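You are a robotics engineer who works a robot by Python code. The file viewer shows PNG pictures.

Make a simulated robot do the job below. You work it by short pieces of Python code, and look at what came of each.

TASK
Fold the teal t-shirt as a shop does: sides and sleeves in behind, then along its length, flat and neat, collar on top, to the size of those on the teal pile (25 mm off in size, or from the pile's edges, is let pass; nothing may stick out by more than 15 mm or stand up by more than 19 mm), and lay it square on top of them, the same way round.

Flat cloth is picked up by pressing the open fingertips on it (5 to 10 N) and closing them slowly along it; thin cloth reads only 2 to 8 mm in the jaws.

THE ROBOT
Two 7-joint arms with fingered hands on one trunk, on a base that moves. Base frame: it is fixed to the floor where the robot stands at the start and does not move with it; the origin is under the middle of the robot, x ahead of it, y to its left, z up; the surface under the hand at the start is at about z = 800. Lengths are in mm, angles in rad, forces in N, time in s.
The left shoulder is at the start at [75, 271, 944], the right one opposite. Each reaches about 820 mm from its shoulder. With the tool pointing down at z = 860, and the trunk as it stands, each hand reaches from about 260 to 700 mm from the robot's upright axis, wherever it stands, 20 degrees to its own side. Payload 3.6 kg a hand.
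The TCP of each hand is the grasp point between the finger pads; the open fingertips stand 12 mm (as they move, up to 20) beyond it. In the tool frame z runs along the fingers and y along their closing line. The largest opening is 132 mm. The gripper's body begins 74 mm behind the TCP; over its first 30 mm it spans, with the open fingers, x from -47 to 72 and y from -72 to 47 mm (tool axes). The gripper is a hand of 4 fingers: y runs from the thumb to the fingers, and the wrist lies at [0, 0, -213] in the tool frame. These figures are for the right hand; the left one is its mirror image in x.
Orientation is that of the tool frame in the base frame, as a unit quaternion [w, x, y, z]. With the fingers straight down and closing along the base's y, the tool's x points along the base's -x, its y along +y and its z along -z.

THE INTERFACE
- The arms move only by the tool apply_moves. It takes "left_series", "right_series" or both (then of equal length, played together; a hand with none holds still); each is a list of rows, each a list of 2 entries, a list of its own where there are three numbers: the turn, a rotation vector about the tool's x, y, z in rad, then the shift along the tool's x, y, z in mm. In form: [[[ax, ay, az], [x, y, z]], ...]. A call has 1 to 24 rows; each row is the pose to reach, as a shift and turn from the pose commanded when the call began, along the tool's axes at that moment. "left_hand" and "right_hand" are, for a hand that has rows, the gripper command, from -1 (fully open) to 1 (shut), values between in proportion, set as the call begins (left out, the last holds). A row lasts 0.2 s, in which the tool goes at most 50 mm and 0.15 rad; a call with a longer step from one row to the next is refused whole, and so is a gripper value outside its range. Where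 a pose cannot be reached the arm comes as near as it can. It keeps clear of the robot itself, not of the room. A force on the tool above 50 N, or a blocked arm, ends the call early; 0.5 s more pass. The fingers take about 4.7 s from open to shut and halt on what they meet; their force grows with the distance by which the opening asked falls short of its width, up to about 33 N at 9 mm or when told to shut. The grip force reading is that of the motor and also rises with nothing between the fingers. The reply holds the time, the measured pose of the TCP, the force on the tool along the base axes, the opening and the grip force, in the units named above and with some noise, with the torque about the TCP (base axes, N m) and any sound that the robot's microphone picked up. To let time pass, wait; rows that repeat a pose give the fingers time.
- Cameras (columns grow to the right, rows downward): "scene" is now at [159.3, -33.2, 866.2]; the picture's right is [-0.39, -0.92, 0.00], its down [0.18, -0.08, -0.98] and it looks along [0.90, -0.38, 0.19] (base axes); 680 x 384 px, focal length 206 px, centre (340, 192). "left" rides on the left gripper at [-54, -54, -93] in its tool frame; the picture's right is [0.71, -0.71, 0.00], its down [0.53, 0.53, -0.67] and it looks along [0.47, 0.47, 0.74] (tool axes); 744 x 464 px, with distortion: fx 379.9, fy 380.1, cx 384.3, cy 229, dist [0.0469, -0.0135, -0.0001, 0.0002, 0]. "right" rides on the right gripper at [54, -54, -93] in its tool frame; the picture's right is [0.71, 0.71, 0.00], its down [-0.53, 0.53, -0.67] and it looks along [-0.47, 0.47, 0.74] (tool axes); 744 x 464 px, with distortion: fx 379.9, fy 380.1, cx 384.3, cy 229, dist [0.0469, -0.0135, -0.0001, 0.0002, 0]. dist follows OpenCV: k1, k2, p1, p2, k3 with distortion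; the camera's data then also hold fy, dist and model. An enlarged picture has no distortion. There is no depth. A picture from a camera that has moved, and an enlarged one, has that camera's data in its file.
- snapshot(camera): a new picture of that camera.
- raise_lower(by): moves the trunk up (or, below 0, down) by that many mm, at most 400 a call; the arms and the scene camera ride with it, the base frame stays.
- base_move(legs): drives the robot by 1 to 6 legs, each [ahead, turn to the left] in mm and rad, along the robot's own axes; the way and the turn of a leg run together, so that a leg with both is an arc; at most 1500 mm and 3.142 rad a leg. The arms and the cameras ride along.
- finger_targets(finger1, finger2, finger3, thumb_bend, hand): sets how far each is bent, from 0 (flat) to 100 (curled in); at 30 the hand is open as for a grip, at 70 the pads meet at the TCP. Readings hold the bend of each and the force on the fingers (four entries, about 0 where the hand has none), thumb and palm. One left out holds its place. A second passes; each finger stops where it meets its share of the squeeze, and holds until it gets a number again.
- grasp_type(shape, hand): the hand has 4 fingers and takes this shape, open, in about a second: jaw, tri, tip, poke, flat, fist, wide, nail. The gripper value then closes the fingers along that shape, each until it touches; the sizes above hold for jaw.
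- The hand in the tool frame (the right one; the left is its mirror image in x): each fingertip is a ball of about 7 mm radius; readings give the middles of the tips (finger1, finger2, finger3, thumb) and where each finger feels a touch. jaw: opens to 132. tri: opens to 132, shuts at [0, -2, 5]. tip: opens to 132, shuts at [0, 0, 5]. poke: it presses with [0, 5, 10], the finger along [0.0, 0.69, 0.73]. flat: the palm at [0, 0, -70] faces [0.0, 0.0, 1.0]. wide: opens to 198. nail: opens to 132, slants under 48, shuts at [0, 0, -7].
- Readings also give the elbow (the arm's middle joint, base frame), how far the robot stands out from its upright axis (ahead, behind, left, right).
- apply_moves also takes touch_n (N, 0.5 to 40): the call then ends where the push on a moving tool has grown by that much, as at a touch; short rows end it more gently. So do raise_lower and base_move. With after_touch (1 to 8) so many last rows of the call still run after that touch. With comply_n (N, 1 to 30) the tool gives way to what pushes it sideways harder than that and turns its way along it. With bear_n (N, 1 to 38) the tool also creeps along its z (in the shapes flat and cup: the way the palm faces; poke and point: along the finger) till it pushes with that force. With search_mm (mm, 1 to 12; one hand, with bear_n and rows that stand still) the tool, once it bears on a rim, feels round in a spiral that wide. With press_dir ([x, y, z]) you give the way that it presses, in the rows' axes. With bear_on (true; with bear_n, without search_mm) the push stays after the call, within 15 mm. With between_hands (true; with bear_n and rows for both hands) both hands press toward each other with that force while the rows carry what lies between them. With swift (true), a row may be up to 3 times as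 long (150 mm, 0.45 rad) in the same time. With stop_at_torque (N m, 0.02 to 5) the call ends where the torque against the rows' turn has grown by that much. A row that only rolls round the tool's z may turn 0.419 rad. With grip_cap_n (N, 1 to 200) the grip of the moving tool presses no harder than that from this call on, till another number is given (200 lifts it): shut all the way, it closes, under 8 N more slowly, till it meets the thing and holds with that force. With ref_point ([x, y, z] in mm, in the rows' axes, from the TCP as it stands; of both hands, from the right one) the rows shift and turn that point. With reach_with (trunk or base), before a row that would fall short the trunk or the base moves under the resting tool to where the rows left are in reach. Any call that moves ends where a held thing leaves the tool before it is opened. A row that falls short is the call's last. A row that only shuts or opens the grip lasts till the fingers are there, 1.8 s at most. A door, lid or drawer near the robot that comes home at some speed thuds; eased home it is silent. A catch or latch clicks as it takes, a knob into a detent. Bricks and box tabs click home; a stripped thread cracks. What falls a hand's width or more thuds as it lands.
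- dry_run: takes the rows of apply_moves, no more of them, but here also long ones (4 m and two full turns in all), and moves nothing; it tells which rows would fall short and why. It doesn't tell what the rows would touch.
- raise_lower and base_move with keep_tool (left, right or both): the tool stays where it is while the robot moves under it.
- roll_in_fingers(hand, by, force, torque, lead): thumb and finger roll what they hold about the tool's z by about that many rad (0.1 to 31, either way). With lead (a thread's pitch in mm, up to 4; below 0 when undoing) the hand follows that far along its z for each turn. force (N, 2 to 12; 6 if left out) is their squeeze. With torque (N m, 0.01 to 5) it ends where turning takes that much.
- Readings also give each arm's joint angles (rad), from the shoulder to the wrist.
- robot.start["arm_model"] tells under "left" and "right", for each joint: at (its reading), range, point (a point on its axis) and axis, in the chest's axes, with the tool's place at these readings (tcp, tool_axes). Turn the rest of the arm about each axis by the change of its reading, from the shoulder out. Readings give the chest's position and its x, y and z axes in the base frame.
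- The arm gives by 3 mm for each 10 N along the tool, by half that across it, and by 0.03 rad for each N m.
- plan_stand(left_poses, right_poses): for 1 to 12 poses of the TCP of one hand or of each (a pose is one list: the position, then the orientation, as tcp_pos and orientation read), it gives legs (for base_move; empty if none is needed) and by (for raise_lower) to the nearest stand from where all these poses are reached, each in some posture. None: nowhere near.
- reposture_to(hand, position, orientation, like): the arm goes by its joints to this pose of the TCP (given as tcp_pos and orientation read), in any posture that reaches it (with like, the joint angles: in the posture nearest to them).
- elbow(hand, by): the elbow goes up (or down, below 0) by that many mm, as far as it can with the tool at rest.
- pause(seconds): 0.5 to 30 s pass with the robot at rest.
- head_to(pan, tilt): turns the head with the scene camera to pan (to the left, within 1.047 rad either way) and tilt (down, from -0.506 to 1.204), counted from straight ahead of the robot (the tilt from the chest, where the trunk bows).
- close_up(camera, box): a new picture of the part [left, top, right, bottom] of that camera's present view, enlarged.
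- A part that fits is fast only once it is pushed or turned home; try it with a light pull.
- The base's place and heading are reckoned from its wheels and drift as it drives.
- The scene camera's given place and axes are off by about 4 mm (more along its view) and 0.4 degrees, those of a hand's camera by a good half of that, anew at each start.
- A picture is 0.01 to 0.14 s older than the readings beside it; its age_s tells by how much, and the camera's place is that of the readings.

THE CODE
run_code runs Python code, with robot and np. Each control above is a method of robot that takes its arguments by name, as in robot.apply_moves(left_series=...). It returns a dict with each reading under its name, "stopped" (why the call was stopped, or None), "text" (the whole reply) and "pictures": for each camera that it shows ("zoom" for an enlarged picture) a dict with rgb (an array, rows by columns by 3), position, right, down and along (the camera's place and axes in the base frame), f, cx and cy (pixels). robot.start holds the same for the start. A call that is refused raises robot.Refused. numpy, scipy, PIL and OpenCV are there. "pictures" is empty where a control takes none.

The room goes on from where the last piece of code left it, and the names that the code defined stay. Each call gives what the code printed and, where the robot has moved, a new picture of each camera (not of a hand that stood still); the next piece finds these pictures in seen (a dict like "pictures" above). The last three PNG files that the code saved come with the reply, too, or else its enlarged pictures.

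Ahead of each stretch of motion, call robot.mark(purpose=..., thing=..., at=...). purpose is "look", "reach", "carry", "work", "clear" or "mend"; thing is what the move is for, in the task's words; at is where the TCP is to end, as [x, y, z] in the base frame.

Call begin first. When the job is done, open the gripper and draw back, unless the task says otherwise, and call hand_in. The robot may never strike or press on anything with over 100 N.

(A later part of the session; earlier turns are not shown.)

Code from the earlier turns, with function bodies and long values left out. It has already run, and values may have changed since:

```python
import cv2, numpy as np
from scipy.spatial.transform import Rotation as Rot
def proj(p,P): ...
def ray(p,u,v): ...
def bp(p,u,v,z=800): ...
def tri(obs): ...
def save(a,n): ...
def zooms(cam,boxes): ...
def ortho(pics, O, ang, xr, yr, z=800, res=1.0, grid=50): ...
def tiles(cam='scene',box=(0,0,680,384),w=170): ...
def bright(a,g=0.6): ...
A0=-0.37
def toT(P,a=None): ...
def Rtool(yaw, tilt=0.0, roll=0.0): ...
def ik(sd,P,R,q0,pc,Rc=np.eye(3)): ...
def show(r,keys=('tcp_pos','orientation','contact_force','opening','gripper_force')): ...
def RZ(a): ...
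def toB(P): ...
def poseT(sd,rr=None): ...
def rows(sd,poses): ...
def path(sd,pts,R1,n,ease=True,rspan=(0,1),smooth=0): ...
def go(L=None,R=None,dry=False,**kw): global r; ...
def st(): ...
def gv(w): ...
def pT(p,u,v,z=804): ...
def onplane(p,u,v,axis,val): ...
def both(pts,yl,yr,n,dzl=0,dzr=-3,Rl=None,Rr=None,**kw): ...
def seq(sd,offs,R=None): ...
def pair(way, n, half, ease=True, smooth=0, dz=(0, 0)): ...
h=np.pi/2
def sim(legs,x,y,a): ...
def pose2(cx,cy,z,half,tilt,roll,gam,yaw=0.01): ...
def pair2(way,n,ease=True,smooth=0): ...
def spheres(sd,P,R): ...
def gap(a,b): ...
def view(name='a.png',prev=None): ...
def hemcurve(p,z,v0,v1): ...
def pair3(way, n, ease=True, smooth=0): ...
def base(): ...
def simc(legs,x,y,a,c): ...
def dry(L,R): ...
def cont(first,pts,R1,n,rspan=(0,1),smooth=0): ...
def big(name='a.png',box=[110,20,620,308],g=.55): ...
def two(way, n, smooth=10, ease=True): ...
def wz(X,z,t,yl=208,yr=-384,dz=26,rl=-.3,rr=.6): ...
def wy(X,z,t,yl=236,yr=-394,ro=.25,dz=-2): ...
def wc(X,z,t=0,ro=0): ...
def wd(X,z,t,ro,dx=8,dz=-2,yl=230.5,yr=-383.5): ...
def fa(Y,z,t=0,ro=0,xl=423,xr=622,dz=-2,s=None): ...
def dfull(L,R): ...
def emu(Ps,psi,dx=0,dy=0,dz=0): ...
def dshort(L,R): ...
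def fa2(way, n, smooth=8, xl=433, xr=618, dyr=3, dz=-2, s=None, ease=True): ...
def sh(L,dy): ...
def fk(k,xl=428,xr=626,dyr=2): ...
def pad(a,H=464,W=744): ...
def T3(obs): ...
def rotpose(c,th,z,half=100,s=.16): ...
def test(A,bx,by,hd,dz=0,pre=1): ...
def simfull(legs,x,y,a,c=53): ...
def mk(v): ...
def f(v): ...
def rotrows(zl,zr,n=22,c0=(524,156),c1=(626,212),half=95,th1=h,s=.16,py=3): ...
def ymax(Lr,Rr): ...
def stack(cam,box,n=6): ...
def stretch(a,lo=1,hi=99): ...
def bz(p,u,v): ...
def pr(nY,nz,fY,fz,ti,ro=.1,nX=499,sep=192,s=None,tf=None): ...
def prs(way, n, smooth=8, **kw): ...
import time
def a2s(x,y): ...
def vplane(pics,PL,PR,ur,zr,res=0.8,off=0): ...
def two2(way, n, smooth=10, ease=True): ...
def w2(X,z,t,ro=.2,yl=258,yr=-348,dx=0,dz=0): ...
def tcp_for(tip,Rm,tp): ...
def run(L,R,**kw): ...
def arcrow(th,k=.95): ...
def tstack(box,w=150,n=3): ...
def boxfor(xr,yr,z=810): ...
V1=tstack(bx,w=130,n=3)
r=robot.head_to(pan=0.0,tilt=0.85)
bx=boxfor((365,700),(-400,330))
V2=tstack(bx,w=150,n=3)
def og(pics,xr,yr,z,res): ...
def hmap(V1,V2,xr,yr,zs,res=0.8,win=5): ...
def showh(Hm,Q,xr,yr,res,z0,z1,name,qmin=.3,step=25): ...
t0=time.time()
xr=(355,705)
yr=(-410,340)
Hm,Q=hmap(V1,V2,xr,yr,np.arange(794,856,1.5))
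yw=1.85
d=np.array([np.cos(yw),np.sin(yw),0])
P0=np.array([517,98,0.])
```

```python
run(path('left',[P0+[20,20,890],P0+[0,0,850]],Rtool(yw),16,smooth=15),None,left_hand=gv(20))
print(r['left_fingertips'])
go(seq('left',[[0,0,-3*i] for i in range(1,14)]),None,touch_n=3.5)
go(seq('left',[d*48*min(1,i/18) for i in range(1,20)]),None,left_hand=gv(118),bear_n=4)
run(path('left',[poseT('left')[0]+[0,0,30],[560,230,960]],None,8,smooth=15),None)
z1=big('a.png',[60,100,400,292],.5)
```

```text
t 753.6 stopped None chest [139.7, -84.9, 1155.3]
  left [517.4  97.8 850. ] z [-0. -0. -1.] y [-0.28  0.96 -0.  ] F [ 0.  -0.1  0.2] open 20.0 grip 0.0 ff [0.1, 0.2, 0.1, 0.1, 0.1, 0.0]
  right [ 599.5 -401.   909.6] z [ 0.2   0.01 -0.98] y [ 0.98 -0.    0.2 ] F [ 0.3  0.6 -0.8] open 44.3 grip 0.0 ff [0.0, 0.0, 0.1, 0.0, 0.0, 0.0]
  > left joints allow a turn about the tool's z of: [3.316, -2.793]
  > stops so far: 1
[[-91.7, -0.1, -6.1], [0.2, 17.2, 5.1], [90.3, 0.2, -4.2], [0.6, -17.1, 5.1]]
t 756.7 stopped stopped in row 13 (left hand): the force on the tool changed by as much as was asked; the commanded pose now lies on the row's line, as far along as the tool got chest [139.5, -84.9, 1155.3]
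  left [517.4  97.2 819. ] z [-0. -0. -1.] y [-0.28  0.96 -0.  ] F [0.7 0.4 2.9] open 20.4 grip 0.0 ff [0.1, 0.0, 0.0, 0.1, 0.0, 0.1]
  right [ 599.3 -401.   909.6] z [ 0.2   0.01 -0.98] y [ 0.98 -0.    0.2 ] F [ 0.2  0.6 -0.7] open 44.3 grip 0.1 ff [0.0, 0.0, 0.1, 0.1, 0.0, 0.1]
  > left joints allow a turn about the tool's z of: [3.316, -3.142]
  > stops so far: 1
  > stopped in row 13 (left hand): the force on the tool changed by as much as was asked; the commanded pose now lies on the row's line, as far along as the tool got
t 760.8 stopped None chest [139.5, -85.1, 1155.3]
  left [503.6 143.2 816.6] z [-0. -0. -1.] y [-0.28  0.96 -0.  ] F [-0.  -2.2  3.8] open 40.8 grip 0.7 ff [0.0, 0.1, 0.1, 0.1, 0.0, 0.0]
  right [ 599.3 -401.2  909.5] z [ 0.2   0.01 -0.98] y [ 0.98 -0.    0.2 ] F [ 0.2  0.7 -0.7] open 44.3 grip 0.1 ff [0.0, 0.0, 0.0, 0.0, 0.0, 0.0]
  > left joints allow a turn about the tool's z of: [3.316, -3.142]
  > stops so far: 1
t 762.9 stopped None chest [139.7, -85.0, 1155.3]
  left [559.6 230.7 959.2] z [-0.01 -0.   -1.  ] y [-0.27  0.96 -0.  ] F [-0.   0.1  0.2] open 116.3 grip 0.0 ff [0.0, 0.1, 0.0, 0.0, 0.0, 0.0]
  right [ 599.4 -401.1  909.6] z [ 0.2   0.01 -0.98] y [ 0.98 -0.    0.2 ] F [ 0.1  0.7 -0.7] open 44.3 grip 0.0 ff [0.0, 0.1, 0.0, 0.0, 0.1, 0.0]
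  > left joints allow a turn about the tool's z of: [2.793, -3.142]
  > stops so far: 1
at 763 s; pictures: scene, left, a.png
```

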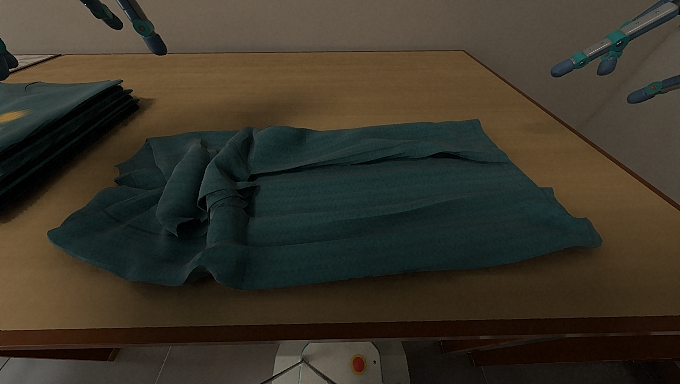

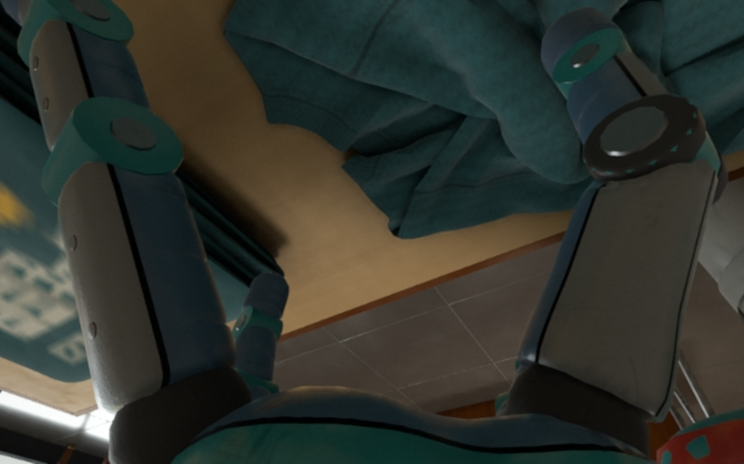

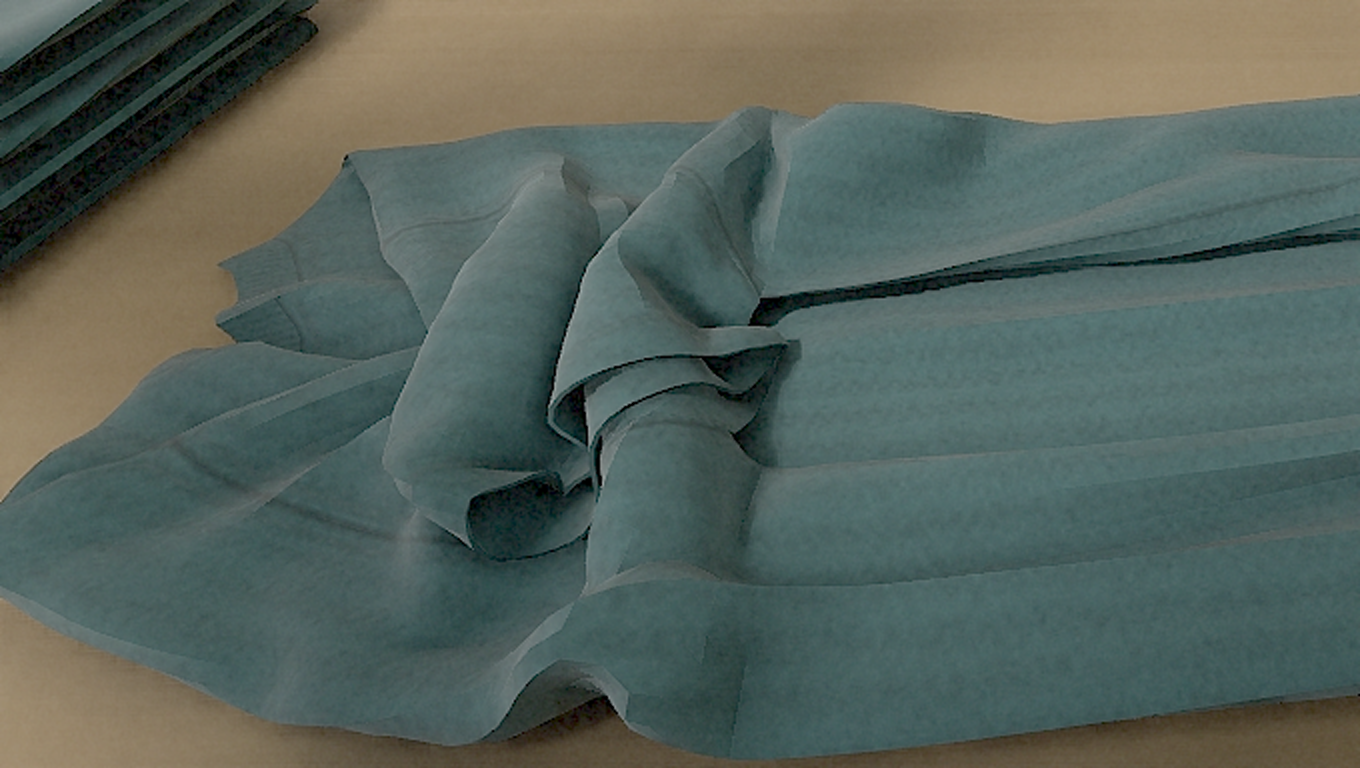

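```python
tl=tiles('scene',(0,100,680,310),w=200)
img,raw=ortho(tl,(0,0),A0,(330,760),(-400,400),z=812,res=0.62,grid=50);save(bright(img*1.25,.8).clip(0,255),'a.png')
save(bright(seen['left']['rgb']*1.5,.6).clip(0,255),'b.png')
```

```text
at 763 s; pictures: a.png, b.png
```

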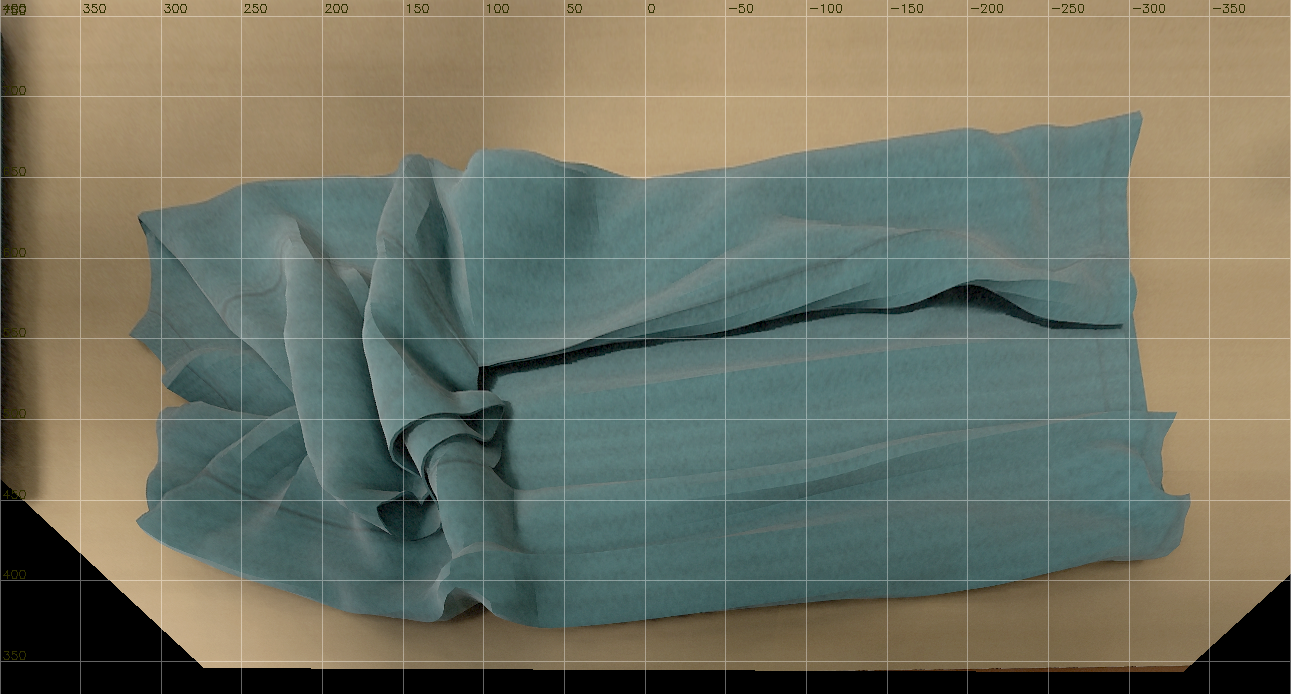

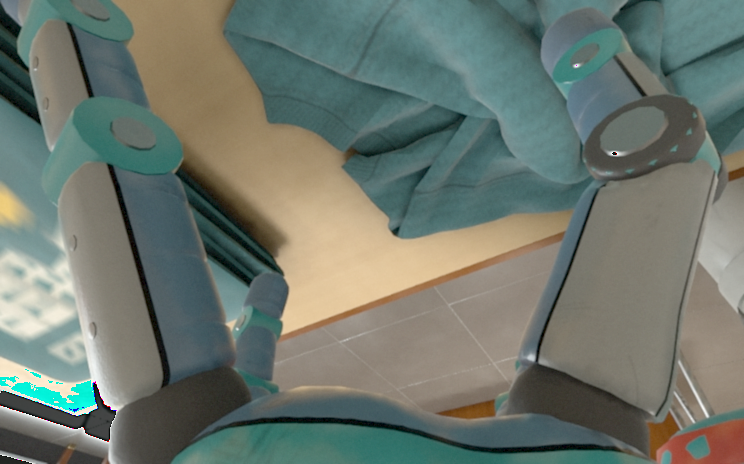

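```python
pl=seen['left'];sc=seen['scene']
for nm,a,b in [('far corner',(226,33),(146,139)),('near corner',(400,238),(47,233)),('far neck tip',(268,121),(114,166))]:
    print(nm,T3([(pl,*a),(sc,*b)]),pT(pl,*a,810))
zl=stack('left',[190,0,620,270],3)
img,raw=ortho([zl],(0,0),A0,(390,680),(170,370),z=812,res=0.3,grid=20);save(bright(img*1.3,.7).clip(0,255),'a.png')
print(pT(pl,282,272,850),pT(pl,160,175,850))
```

```text
far corner (array([614.7, 302.4, 818.9]), array([1.3, 1.3])) [614.9 305.3 810. ]
near corner (array([428.4, 290.2, 823.9]), array([3.4, 3.4])) [420.1 292.9 810. ]
far neck tip (array([558.7, 324.9, 806.8]), array([2.9, 2.9])) [561.5 320.5 810. ]
[467.6 375.8 850. ] [576.8 382.7 850. ]
at 763 s; pictures: a.png
```

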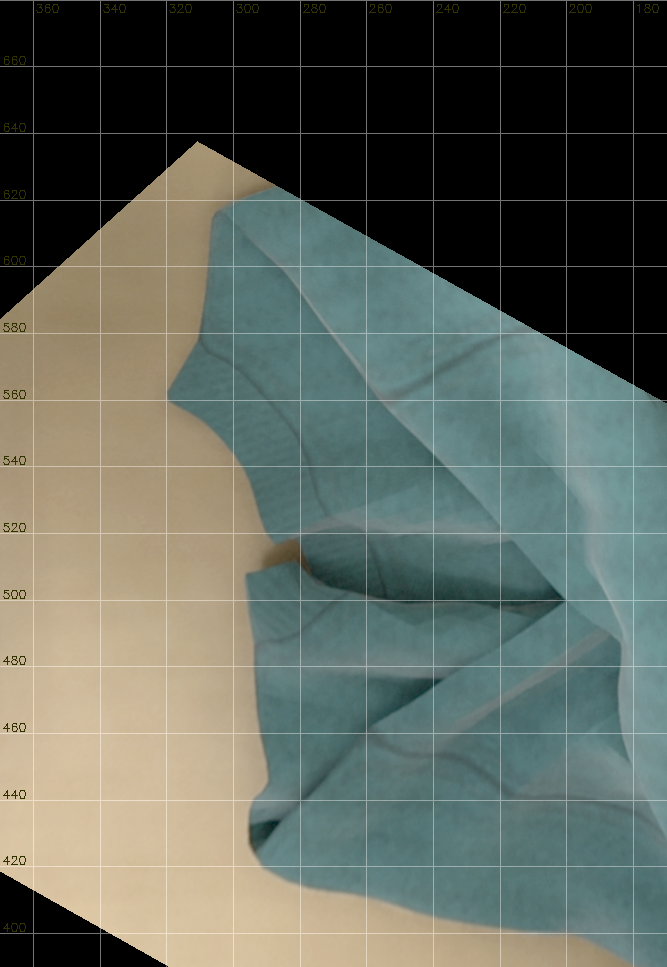

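```python
robot.mark(purpose="mend",thing="teal t-shirt (pull the bunched shoulders straight)",at=toB([603,278,816]).round().tolist())
r=robot.raise_lower(by=130)
L=path('left',[[590,270,920],[603,278,845]],Rtool(h),14,smooth=20)
R=path('right',[[560,-290,920],[548,-262,845]],Rtool(0),14,smooth=20)
run(L,R,left_hand=gv(36),right_hand=-1)
go(seq('left',[[0,0,-3*i] for i in range(1,14)]),None,touch_n=4.5)
go(seq('left',[[0,0,0]]*9),None,left_hand=1,bear_n=6)
go(None,seq('right',[[0,0,-3*i] for i in range(1,14)]),touch_n=5)
run(path('left',[poseT('left')[0]+[10,8,14],[636,298,838]],None,6),None)
z1=big('a.png',[80,100,600,393-9],.5)
```

```text
t 768.3 stopped None chest [135.2, -83.3, 1286.7]
  left [601.8 277.4 845.8] z [-0. -0. -1.] y [-0.01  1.   -0.  ] F [-0.1 -0.5  0.3] open 36.3 grip 0.1 ff [0.0, 0.0, 0.1, 0.1, 0.0, 0.0]
  right [ 548.5 -262.   845.9] z [ 0.  0. -1.] y [1. 0. 0.] F [ 0.2  0.5 -0.3] open 130.9 grip 0.0 ff [0.1, 0.0, 0.1, 0.0, 0.0, 0.0]
  > left joints allow a turn about the tool's z of: [2.269, -4.363]
  > right joints allow a turn about the tool's z of: [2.967, -4.189]
  > stops so far: 1
t 771.2 stopped stopped in row 12 (left hand): the force on the tool changed by as much as was asked; the commanded pose now lies on the row's line, as far along as the tool got chest [134.7, -83.4, 1286.9]
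  left [602.3 276.9 817.9] z [-0. -0. -1.] y [-0.01  1.   -0.  ] F [ 0.4 -0.   2.3] open 36.0 grip 0.0 ff [0.0, 0.0, 0.1, 0.0, 0.0, 0.0]
  right [ 548.1 -262.   846. ] z [ 0.  0. -1.] y [1. 0. 0.] F [-0.   0.3 -0.4] open 130.9 grip 0.1 ff [0.0, 0.1, 0.0, 0.0, 0.1, 0.0]
  > left joints allow a turn about the tool's z of: [2.269, -4.363]
  > stops so far: 1
  > stopped in row 12 (left hand): the force on the tool changed by as much as was asked; the commanded pose now lies on the row's line, as far along as the tool got
t 774.9 stopped None chest [134.8, -83.3, 1286.9]
  left [602.3 277.  814.4] z [-0. -0. -1.] y [-0.01  1.   -0.  ] F [-0.3  0.4  5.6] open 8.1 grip 32.7 ff [0.0, 0.0, 0.1, 0.0, 0.1, 0.0]
  right [ 548.2 -261.9  846.1] z [ 0.  0. -1.] y [1. 0. 0.] F [ 0.1  0.5 -0.5] open 130.9 grip 0.1 ff [0.0, 0.0, 0.0, 0.0, 0.0, 0.0]
  > left joints allow a turn about the tool's z of: [2.269, -4.363]
  > stops so far: 1
t 778.2 stopped stopped in row 13 (right hand): the force on the tool changed by as much as was asked; the commanded pose now lies on the row's line, as far along as the tool got chest [134.7, -83.1, 1286.9]
  left [602.3 276.8 814.8] z [-0. -0. -1.] y [-0.01  1.   -0.  ] F [-0.1 -0.3  2.3] open 8.0 grip 33.1 ff [0.0, 0.0, 0.0, 0.0, 0.0, 0.0]
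  right [ 548.3 -261.4  814.1] z [ 0.  0. -1.] y [1. 0. 0.] F [0.3 0.1 2.1] open 132.0 grip 0.0 ff [0.0, 0.0, 0.0, 0.0, 0.1, 0.1]
  > right joints allow a turn about the tool's z of: [2.967, -4.189]
  > stops so far: 1
  > stopped in row 13 (right hand): the force on the tool changed by as much as was asked; the commanded pose now lies on the row's line, as far along as the tool got
t 779.9 stopped None chest [135.1, -83.2, 1286.9]
  left [636.3 298.3 837.3] z [-0. -0. -1.] y [-0.01  1.   -0.  ] F [-0.1 -0.3  0.1] open 8.0 grip 33.0 ff [0.0, 0.0, 0.0, 0.0, 0.1, 0.0]
  right [ 548.4 -261.4  813.6] z [ 0. -0. -1.] y [1. 0. 0.] F [0.1 0.1 2.9] open 131.3 grip 0.1 ff [0.0, 0.0, 0.0, 0.0, 0.0, 0.0]
  > left joints allow a turn about the tool's z of: [2.094, -4.363]
  > stops so far: 1
at 780 s; pictures: scene, right, left, a.png
```

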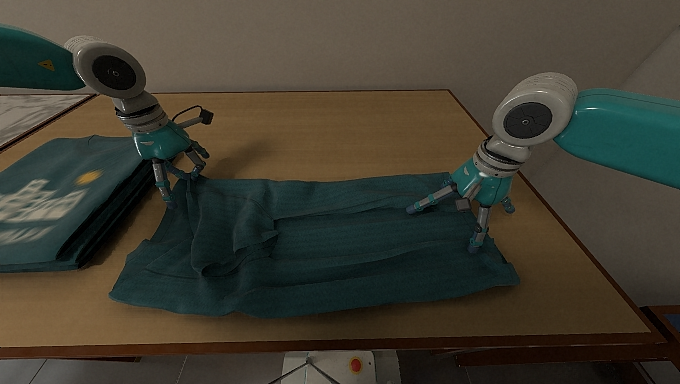

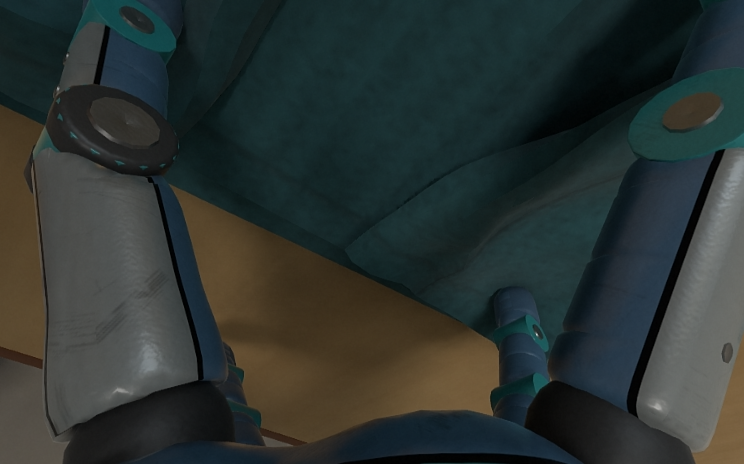

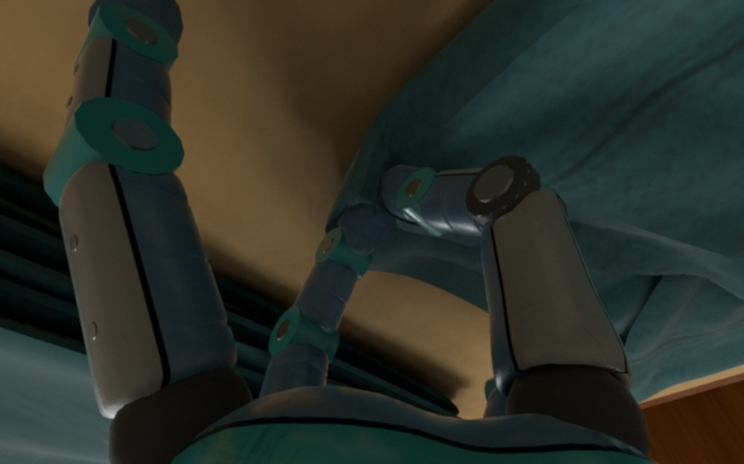

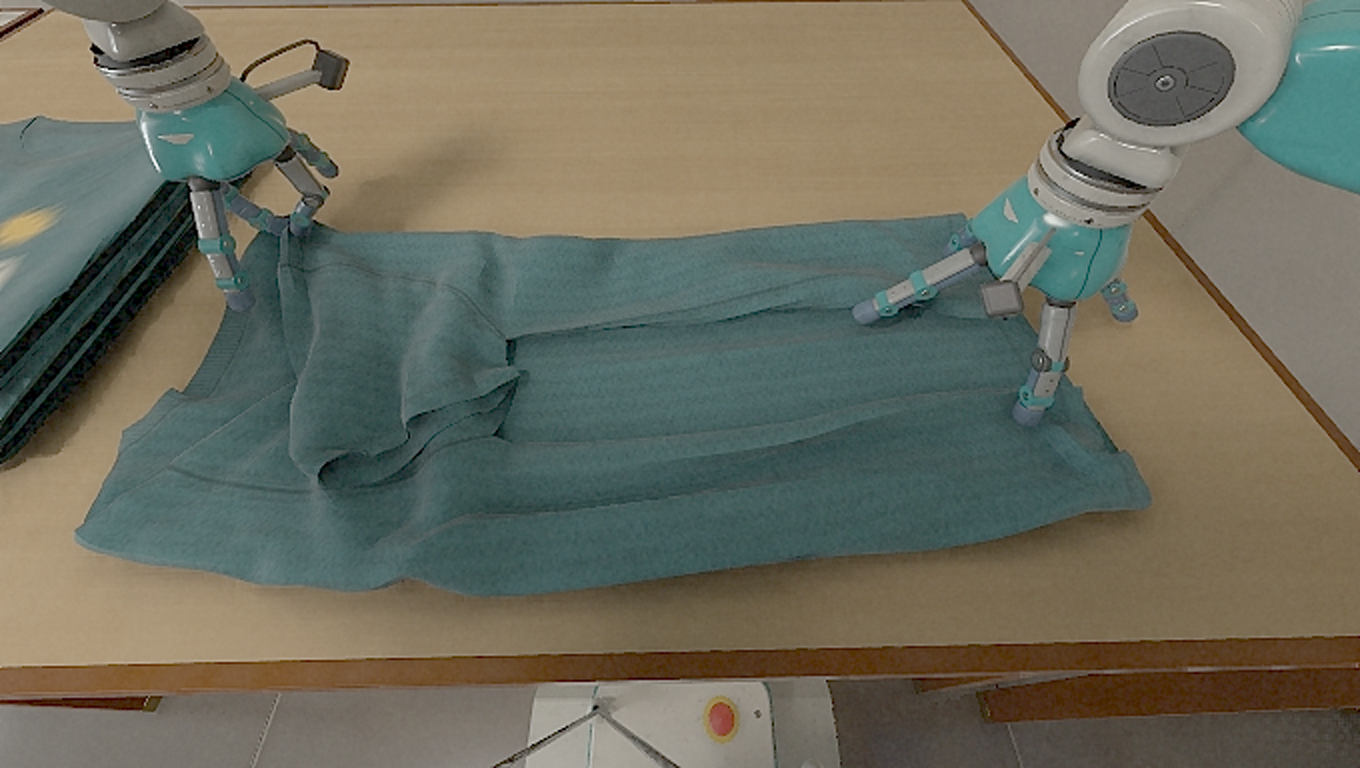

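```python
go(None,seq('right',[[0,0,0],[0,0,0]]+[[0,-4.5*i,0] for i in range(1,10)]),bear_n=6)
z1=big('a.png',[80,100,600,384],.5)
```

```text
t 782.6 stopped None chest [134.9, -82.7, 1286.7]
  left [635.9 298.2 837.2] z [-0. -0. -1.] y [-0.01  1.   -0.  ] F [-0.2 -0.5 -0.1] open 8.0 grip 33.3 ff [0.0, 0.0, 0.1, 0.1, 0.0, 0.1]
  right [ 549.1 -300.1  812.9] z [ 0.  0. -1.] y [1. 0. 0.] F [0.3 3.6 6.3] open 131.0 grip 0.1 ff [0.0, 0.1, 0.0, 0.0, 0.2, 0.0]
  > right joints allow a turn about the tool's z of: [3.142, -4.189]
  > stops so far: 1
at 783 s; pictures: scene, right, a.png
```

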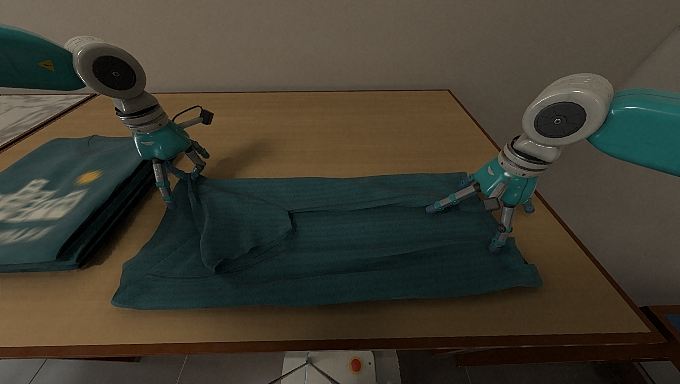

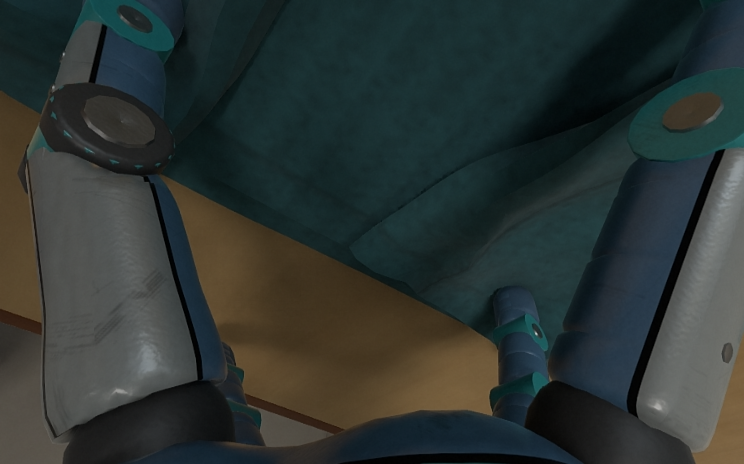

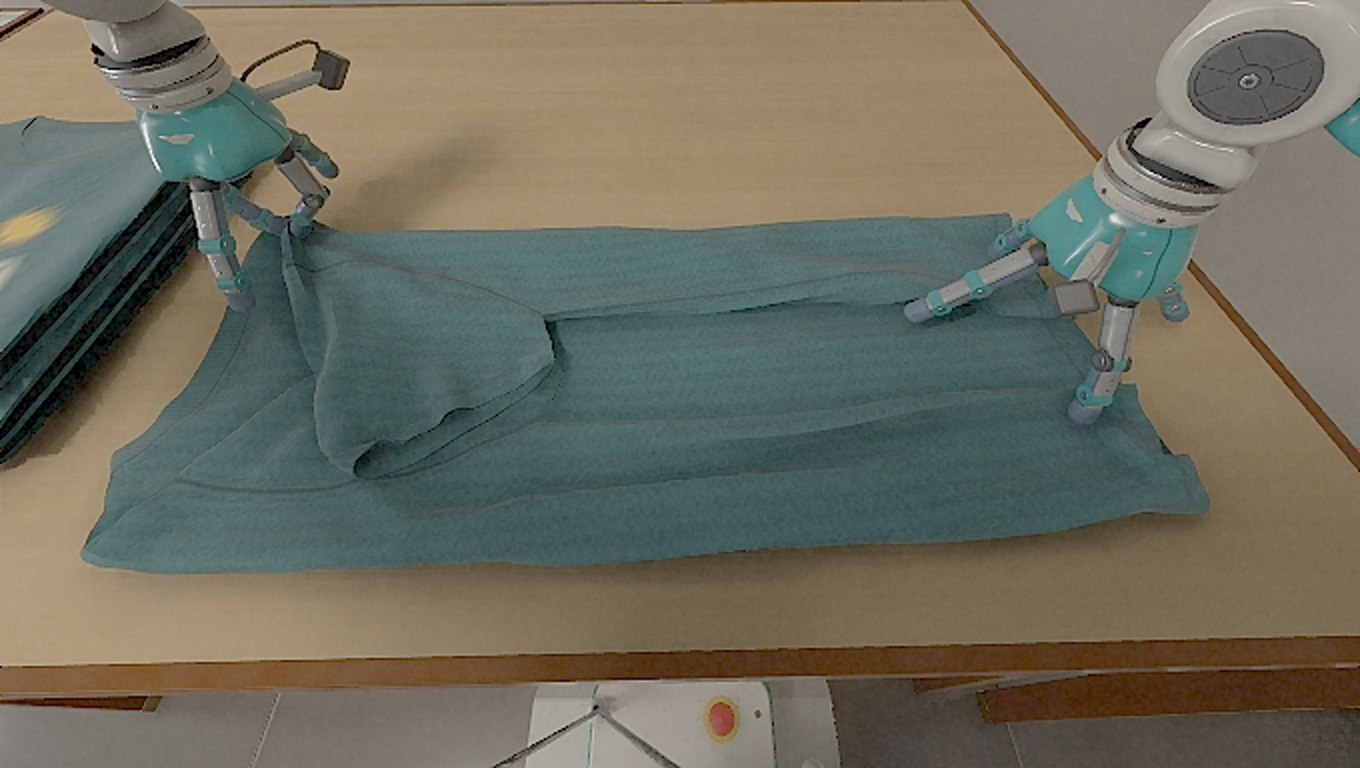

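```python
tl=tiles('scene',(90,140,580,330),w=170)
img,raw=ortho(tl,(0,0),A0,(330,760),(-410,390),z=812,res=0.62,grid=50);save(bright(img*1.25,.8).clip(0,255),'a.png')
```

```text
at 783 s; pictures: a.png
```

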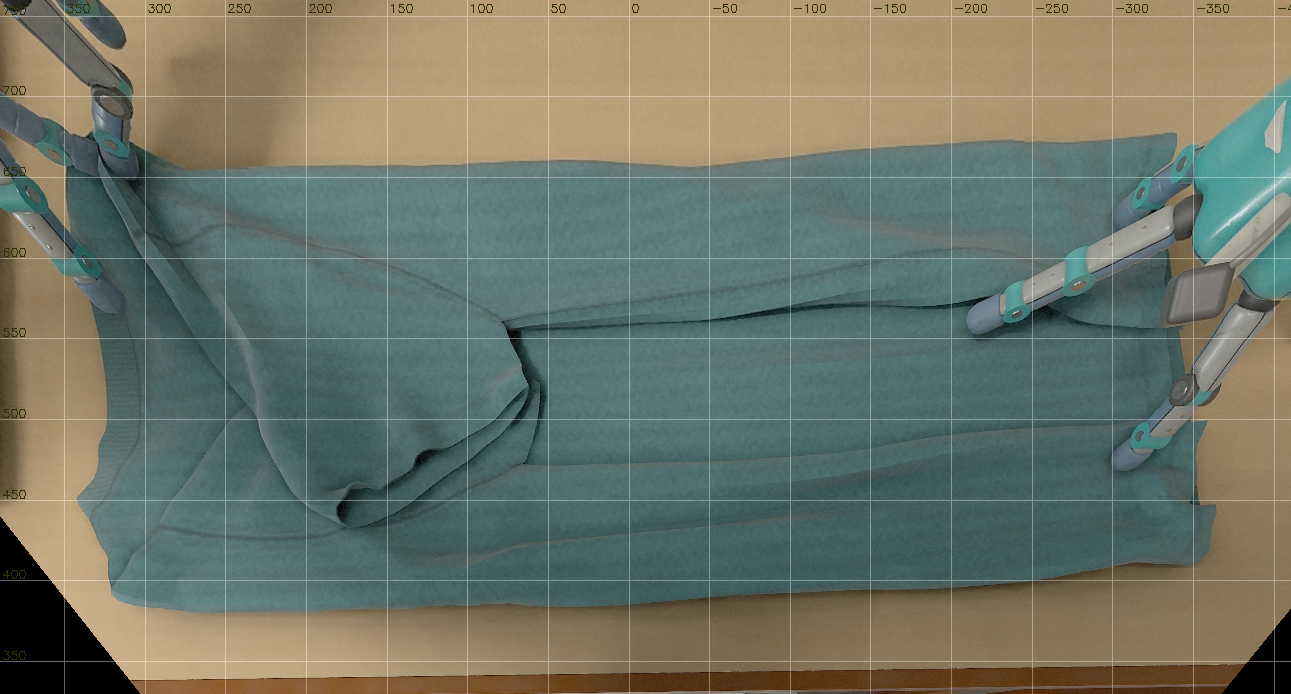

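```python
robot.mark(purpose="clear",thing="teal t-shirt (let go of shoulder and hem)",at=toB([640,120,1060]).round().tolist())
run(path('left',[[638,303,822]],None,4),None)
L=seq('left',[[0,0,0],[0,0,0],[0,1,0],[0,3,0],[0,7,0],[0,13,1],[0,19,3]])
L=cont(L,[[638,324,860],[660,260,1000],[700,120,1090]],Rtool(0.6,.15),15,smooth=20)
R=seq('right',[[0,0,1],[0,0,4],[0,0,10],[0,0,20],[0,0,32],[0,-2,46],[0,-6,62]])
R=cont(R,[[560,-380,960],[580,-430,1050]],Rtool(0,.1),15,smooth=20)
run(L,R,left_hand=gv(40))
bx=boxfor((365,700),(-380,360));V1=tstack(bx,w=130,n=3)
img,raw=ortho(V1,(0,0),A0,(350,720),(-400,380),z=812,res=0.62,grid=50);save(img,'a.png')
```

```text
t 784.1 stopped None chest [134.8, -82.7, 1286.7]
  left [637.8 303.2 822.6] z [-0. -0. -1.] y [-0.01  1.   -0.  ] F [-0.1 -0.8  0.1] open 8.0 grip 33.1 ff [0.1, 0.1, 0.0, 0.1, 0.0, 0.1]
  right [ 549.  -300.3  813.1] z [ 0.  0. -1.] y [1. 0. 0.] F [0.3 3.6 7.1] open 132.0 grip 0.1 ff [0.0, 0.1, 0.0, 0.0, 0.0, 0.1]
  > left joints allow a turn about the tool's z of: [2.094, -4.363]
  > stops so far: 1
t 788.9 stopped None chest [135.4, -83.7, 1286.9]
  left [ 700.5  119.3 1089.7] z [ 0.12  0.09 -0.99] y [0.82 0.56 0.15] F [0.2 0.2 0.2] open 41.0 grip 0.1 ff [0.1, 0.1, 0.1, 0.1, 0.0, 0.1]
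  right [ 579.7 -431.5 1046.9] z [ 0.09 -0.   -1.  ] y [ 1.   -0.    0.09] F [ 0.2  0.6 -0.5] open 132.0 grip 0.1 ff [0.0, 0.0, 0.0, 0.1, 0.1, 0.0]
  > left joints allow a turn about the tool's z of: [1.396, -4.712]
  > right joints allow a turn about the tool's z of: [2.443, -3.665]
  > stops so far: 1
at 789 s; pictures: scene, right, left, a.png
```

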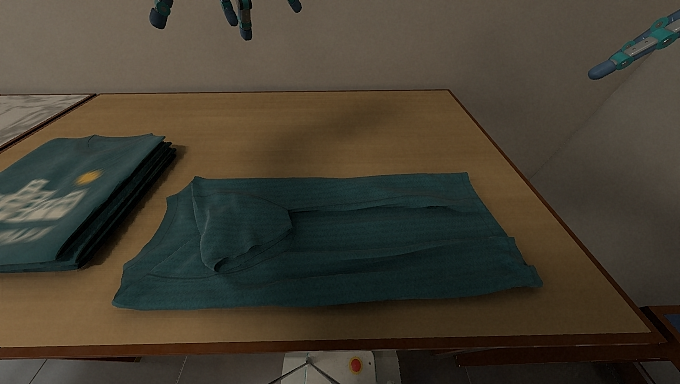

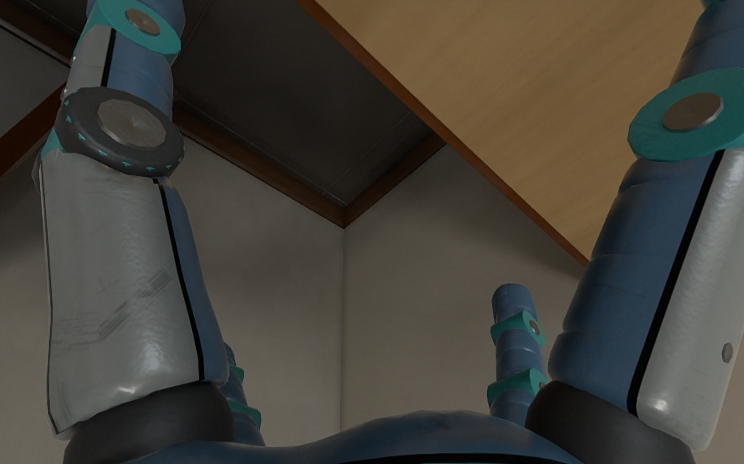

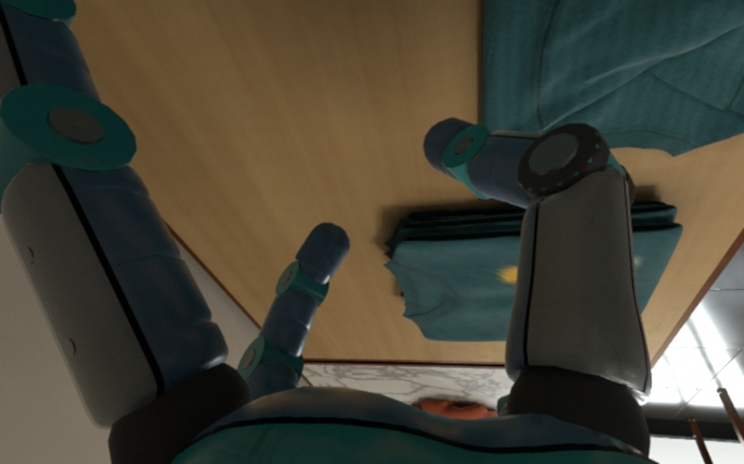

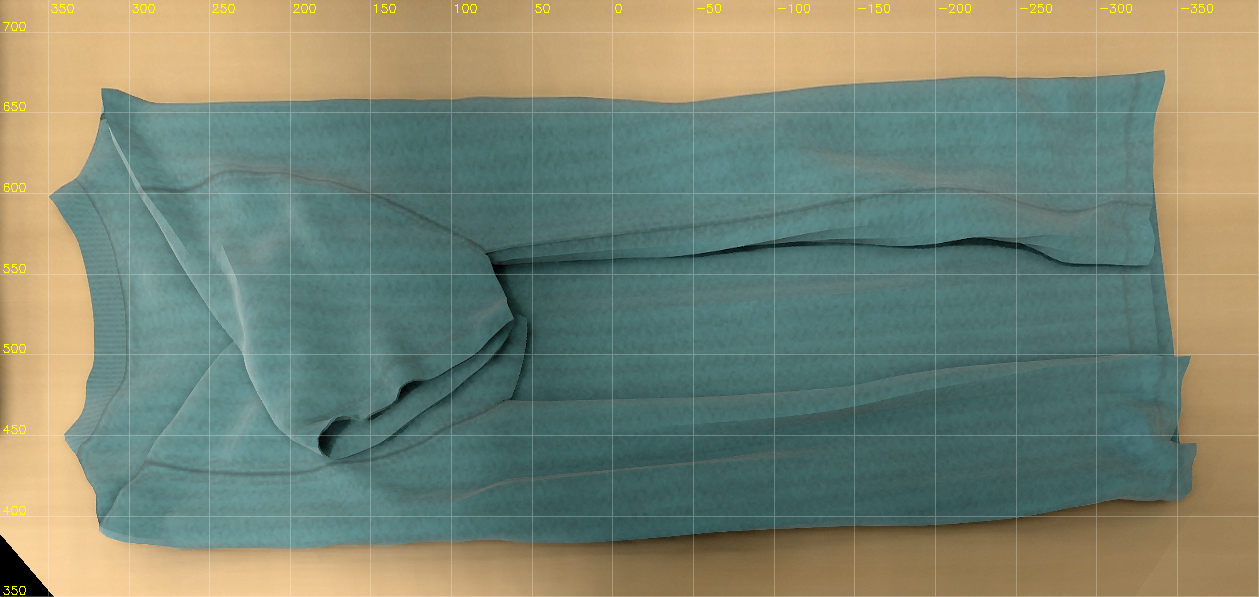

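```python
def q_of(Rm):
    q=Rot.from_matrix(RZ(A0)@Rm).as_quat();return [q[3],q[0],q[1],q[2]]
def pose7(P,Rm): return [float(v) for v in list(toB(P))+q_of(Rm)]
sg=-0.2
def fb(Y,z,ti,ro=0,xl=623,xr=440,s=-h,dy=4):
    Rt=Rot.from_rotvec([ti,0,0]).as_matrix()   # ti>0: fingers toward +Y
    return (np.array([xl,Y+dy,z]),Rt@Rot.from_rotvec([0,ro,0]).as_matrix()@Rtool(s+.2)),(np.array([xr,Y-dy,z]),Rt@Rot.from_rotvec([0,-ro,0]).as_matrix()@Rtool(s+.2))
for s in(-h,h):
    a=fb(-312,814,0,s=s);print('gap',gap(*a))
    for nm,A in [('start',[a]),('mid',[fb(0,1080,0,s=s,xl=614,xr=431)]),('end',[fb(300,840,0,s=s,xl=608,xr=425)]),('end t',[fb(300,840,.4,s=s,xl=608,xr=425)])]:
        o=robot.plan_stand(left_poses=[pose7(*p) for p,q in A],right_poses=[pose7(*q) for p,q in A])
        print(round(s,2),nm,o['text'][:200])
```

```text
gap 20.6
-1.57 start legs: [[0.0, -0.785], [106.1, 0.0], [0.0, 0.262]]
by: -200.0
-1.57 mid legs: []
by: 0.0
-1.57 end legs: [[0.0, -1.571], [-225.0, 0.0], [0.0, 1.571]]
by: -100.0
-1.57 end t legs: [[0.0, 1.107], [167.7, 0.0], [0.0, -1.107]]
by: 0.0
gap 20.6
1.57 start legs: [[0.0, -0.785], [106.1, 0.0], [0.0, 0.262]]
by: -200.0
1.57 mid legs: []
by: 0.0
1.57 end legs: [[0.0, 1.25], [237.2, 0.0], [0.0, -1.25]]
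by: 0.0
1.57 end t legs: [[0.0, 1.107], [167.7, 0.0], [0.0, -1.107]]
by: 0.0
at 789 s; pictures: scene
```

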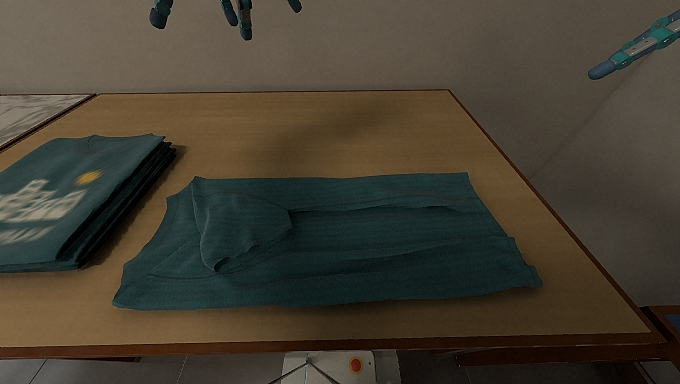

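```python
b=base()
def stand(legs):
    return simfull(legs,*b)[-1]
for legs,dz in [([[0,-.7]],-160),([[0,-.85]],-160),([[0,-1.0]],-160)]:
    x,y,a=stand(legs)
    A=[fb(-200,950,0,s=h-.5),fb(-312,870,0,s=h),fb(-312,814,0,s=h),fb(-280,950,0,s=h),fb(-150,1080,0,s=h),fb(0,1110,0,s=h,xl=614,xr=431)]
    print('start',np.round([x,y,a],2),test(A,x,y,a,dz))
for legs,dz in [([[0,.1]],-160),([[0,.3]],-160),([[0,.5]],-160),([[0,-.85],[-150,0],[0,.85]],-160),([[0,-.85],[-200,0],[0,.95]],-160),([[0,-.85],[-260,0],[0,.85]],-160)]:
    x,y,a=stand(legs)
    for ti in(0,.4):
        A=[fb(0,1110,0,s=h,xl=614,xr=431),fb(150,1030,ti,s=h,xl=610,xr=428),fb(280,900,ti,s=h,xl=608,xr=425),fb(305,840,ti,s=h,xl=608,xr=425),fb(330,840,ti,s=h,xl=608,xr=425)]
        print('end',np.round([x,y,a],2),ti,test(A,x,y,a,dz))
```

```text
start [164.67   4.91  -0.7 ] right row 6   would meet the robot's body short by 63.0 mm and 0.0 rad
start [170.24  10.56  -0.85] right row 6   would meet the robot's body short by 104.0 mm and 0.0 rad
start [176.6   15.32  -1.  ] right row 5, 6   would meet the robot's body short by 4.0 mm and 0.0 rad
end [ 1.5235e+02 -3.4490e+01  1.0000e-01] 0 right row 2, 3, 4, 5   would meet the robot's body short by 21.0 mm and 0.0 rad
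end [ 1.5235e+02 -3.4490e+01  1.0000e-01] 0.4 right row 3, 4, 5   would meet the robot's body short by 81.0 mm and 0.0 rad
end [154.42 -44.87   0.3 ] 0 right row 3, 4, 5   would meet the robot's body short by 126.0 mm and 0.0 rad
end [154.42 -44.87   0.3 ] 0.4 right row 3, 4, 5   would meet the robot's body short by 4.0 mm and 0.0 rad
end [158.51 -54.63   0.5 ] 0 left row 1, 2   would meet the robot's body short by 84.0 mm and 0.14 rad | right row 3, 4, 5   would meet the robot's body short by 35.0 mm and 0.0 rad
end [158.51 -54.63   0.5 ] 0.4 left row 1, 2   would meet the robot's body short by 84.0 mm and 0.14 rad
end [53.44 83.79 -0.  ] 0 left row 1, 2   would meet the robot's body short by 83.0 mm and 0.332 rad | right row 3, 4, 5   would meet the robot's body short by 76.0 mm and 0.0 rad
end [53.44 83.79 -0.  ] 0.4 left row 1, 2   would meet the robot's body short by 83.0 mm and 0.332 rad | right row 5   would meet the robot's body short by 24.0 mm and 0.0 rad
end [2.0800e+01 1.1616e+02 1.0000e-01] 0 left row 1, 2, 3   would meet the robot's body short by 176.0 mm and 0.524 rad | right row 3, 4, 5  arm would meet the other arm short by 162.0 mm and 0.0 rad
end [2.0800e+01 1.1616e+02 1.0000e-01] 0.4 left row 1, 2, 3   would meet the robot's body short by 176.0 mm and 0.524 rad
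end [-18.91 166.65  -0.  ] 0 left row 1, 2, 3, 4  row 1: the arm is stretched short by 205.0 mm and 0.663 rad | right row 3  arm would meet the other arm short by 159.0 mm and 0.0 rad
end [-18.91 166.65  -0.  ] 0.4 left row 1, 2, 3, 4, 5  row 1: the arm is stretched short by 205.0 mm and 0.663 rad
at 789 s; pictures: scene
```

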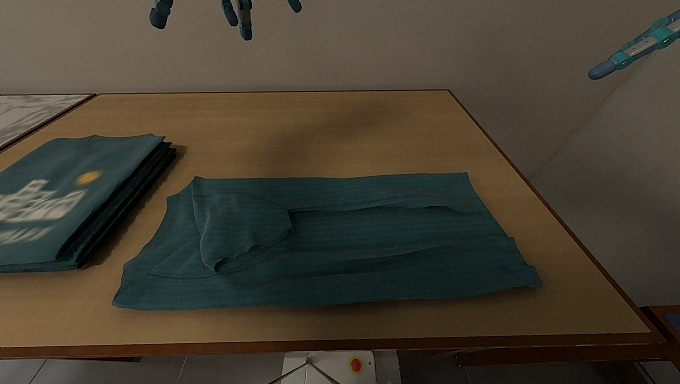

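```python
robot.mark(purpose="reach",thing="teal t-shirt (hem, for the fold along its length)",at=toB([623,-308,815]).round().tolist())
r=robot.raise_lower(by=-150);st()
bx=boxfor((365,700),(-380,360));V2=tstack(bx,w=170,n=3)
xr=(355,705);yr=(-390,370)
Hm,Q=hmap(V1,V2,xr,yr,np.arange(794,856,1.5))
showh(Hm,Q,xr,yr,.8,800,845,'a.png')
```

```text
t 791.3 stopped None chest [140.9, -85.6, 1137.4]
  left [699.8 120.  940.8] z [ 0.12  0.08 -0.99] y [0.82 0.56 0.15] F [ 0.5 -0.1  0.6] open 41.0 grip 0.1 ff [0.1, 0.0, 0.0, 0.0, 0.1, 0.0]
  right [ 579.1 -431.3  898.7] z [ 0.1 -0.  -1. ] y [ 1.  -0.   0.1] F [ 0.3  0.6 -0.5] open 132.0 grip 0.1 ff [0.0, 0.0, 0.0, 0.1, 0.1, 0.1]
  > stops so far: 1
at 791 s; pictures: scene, right, left, a.png
```

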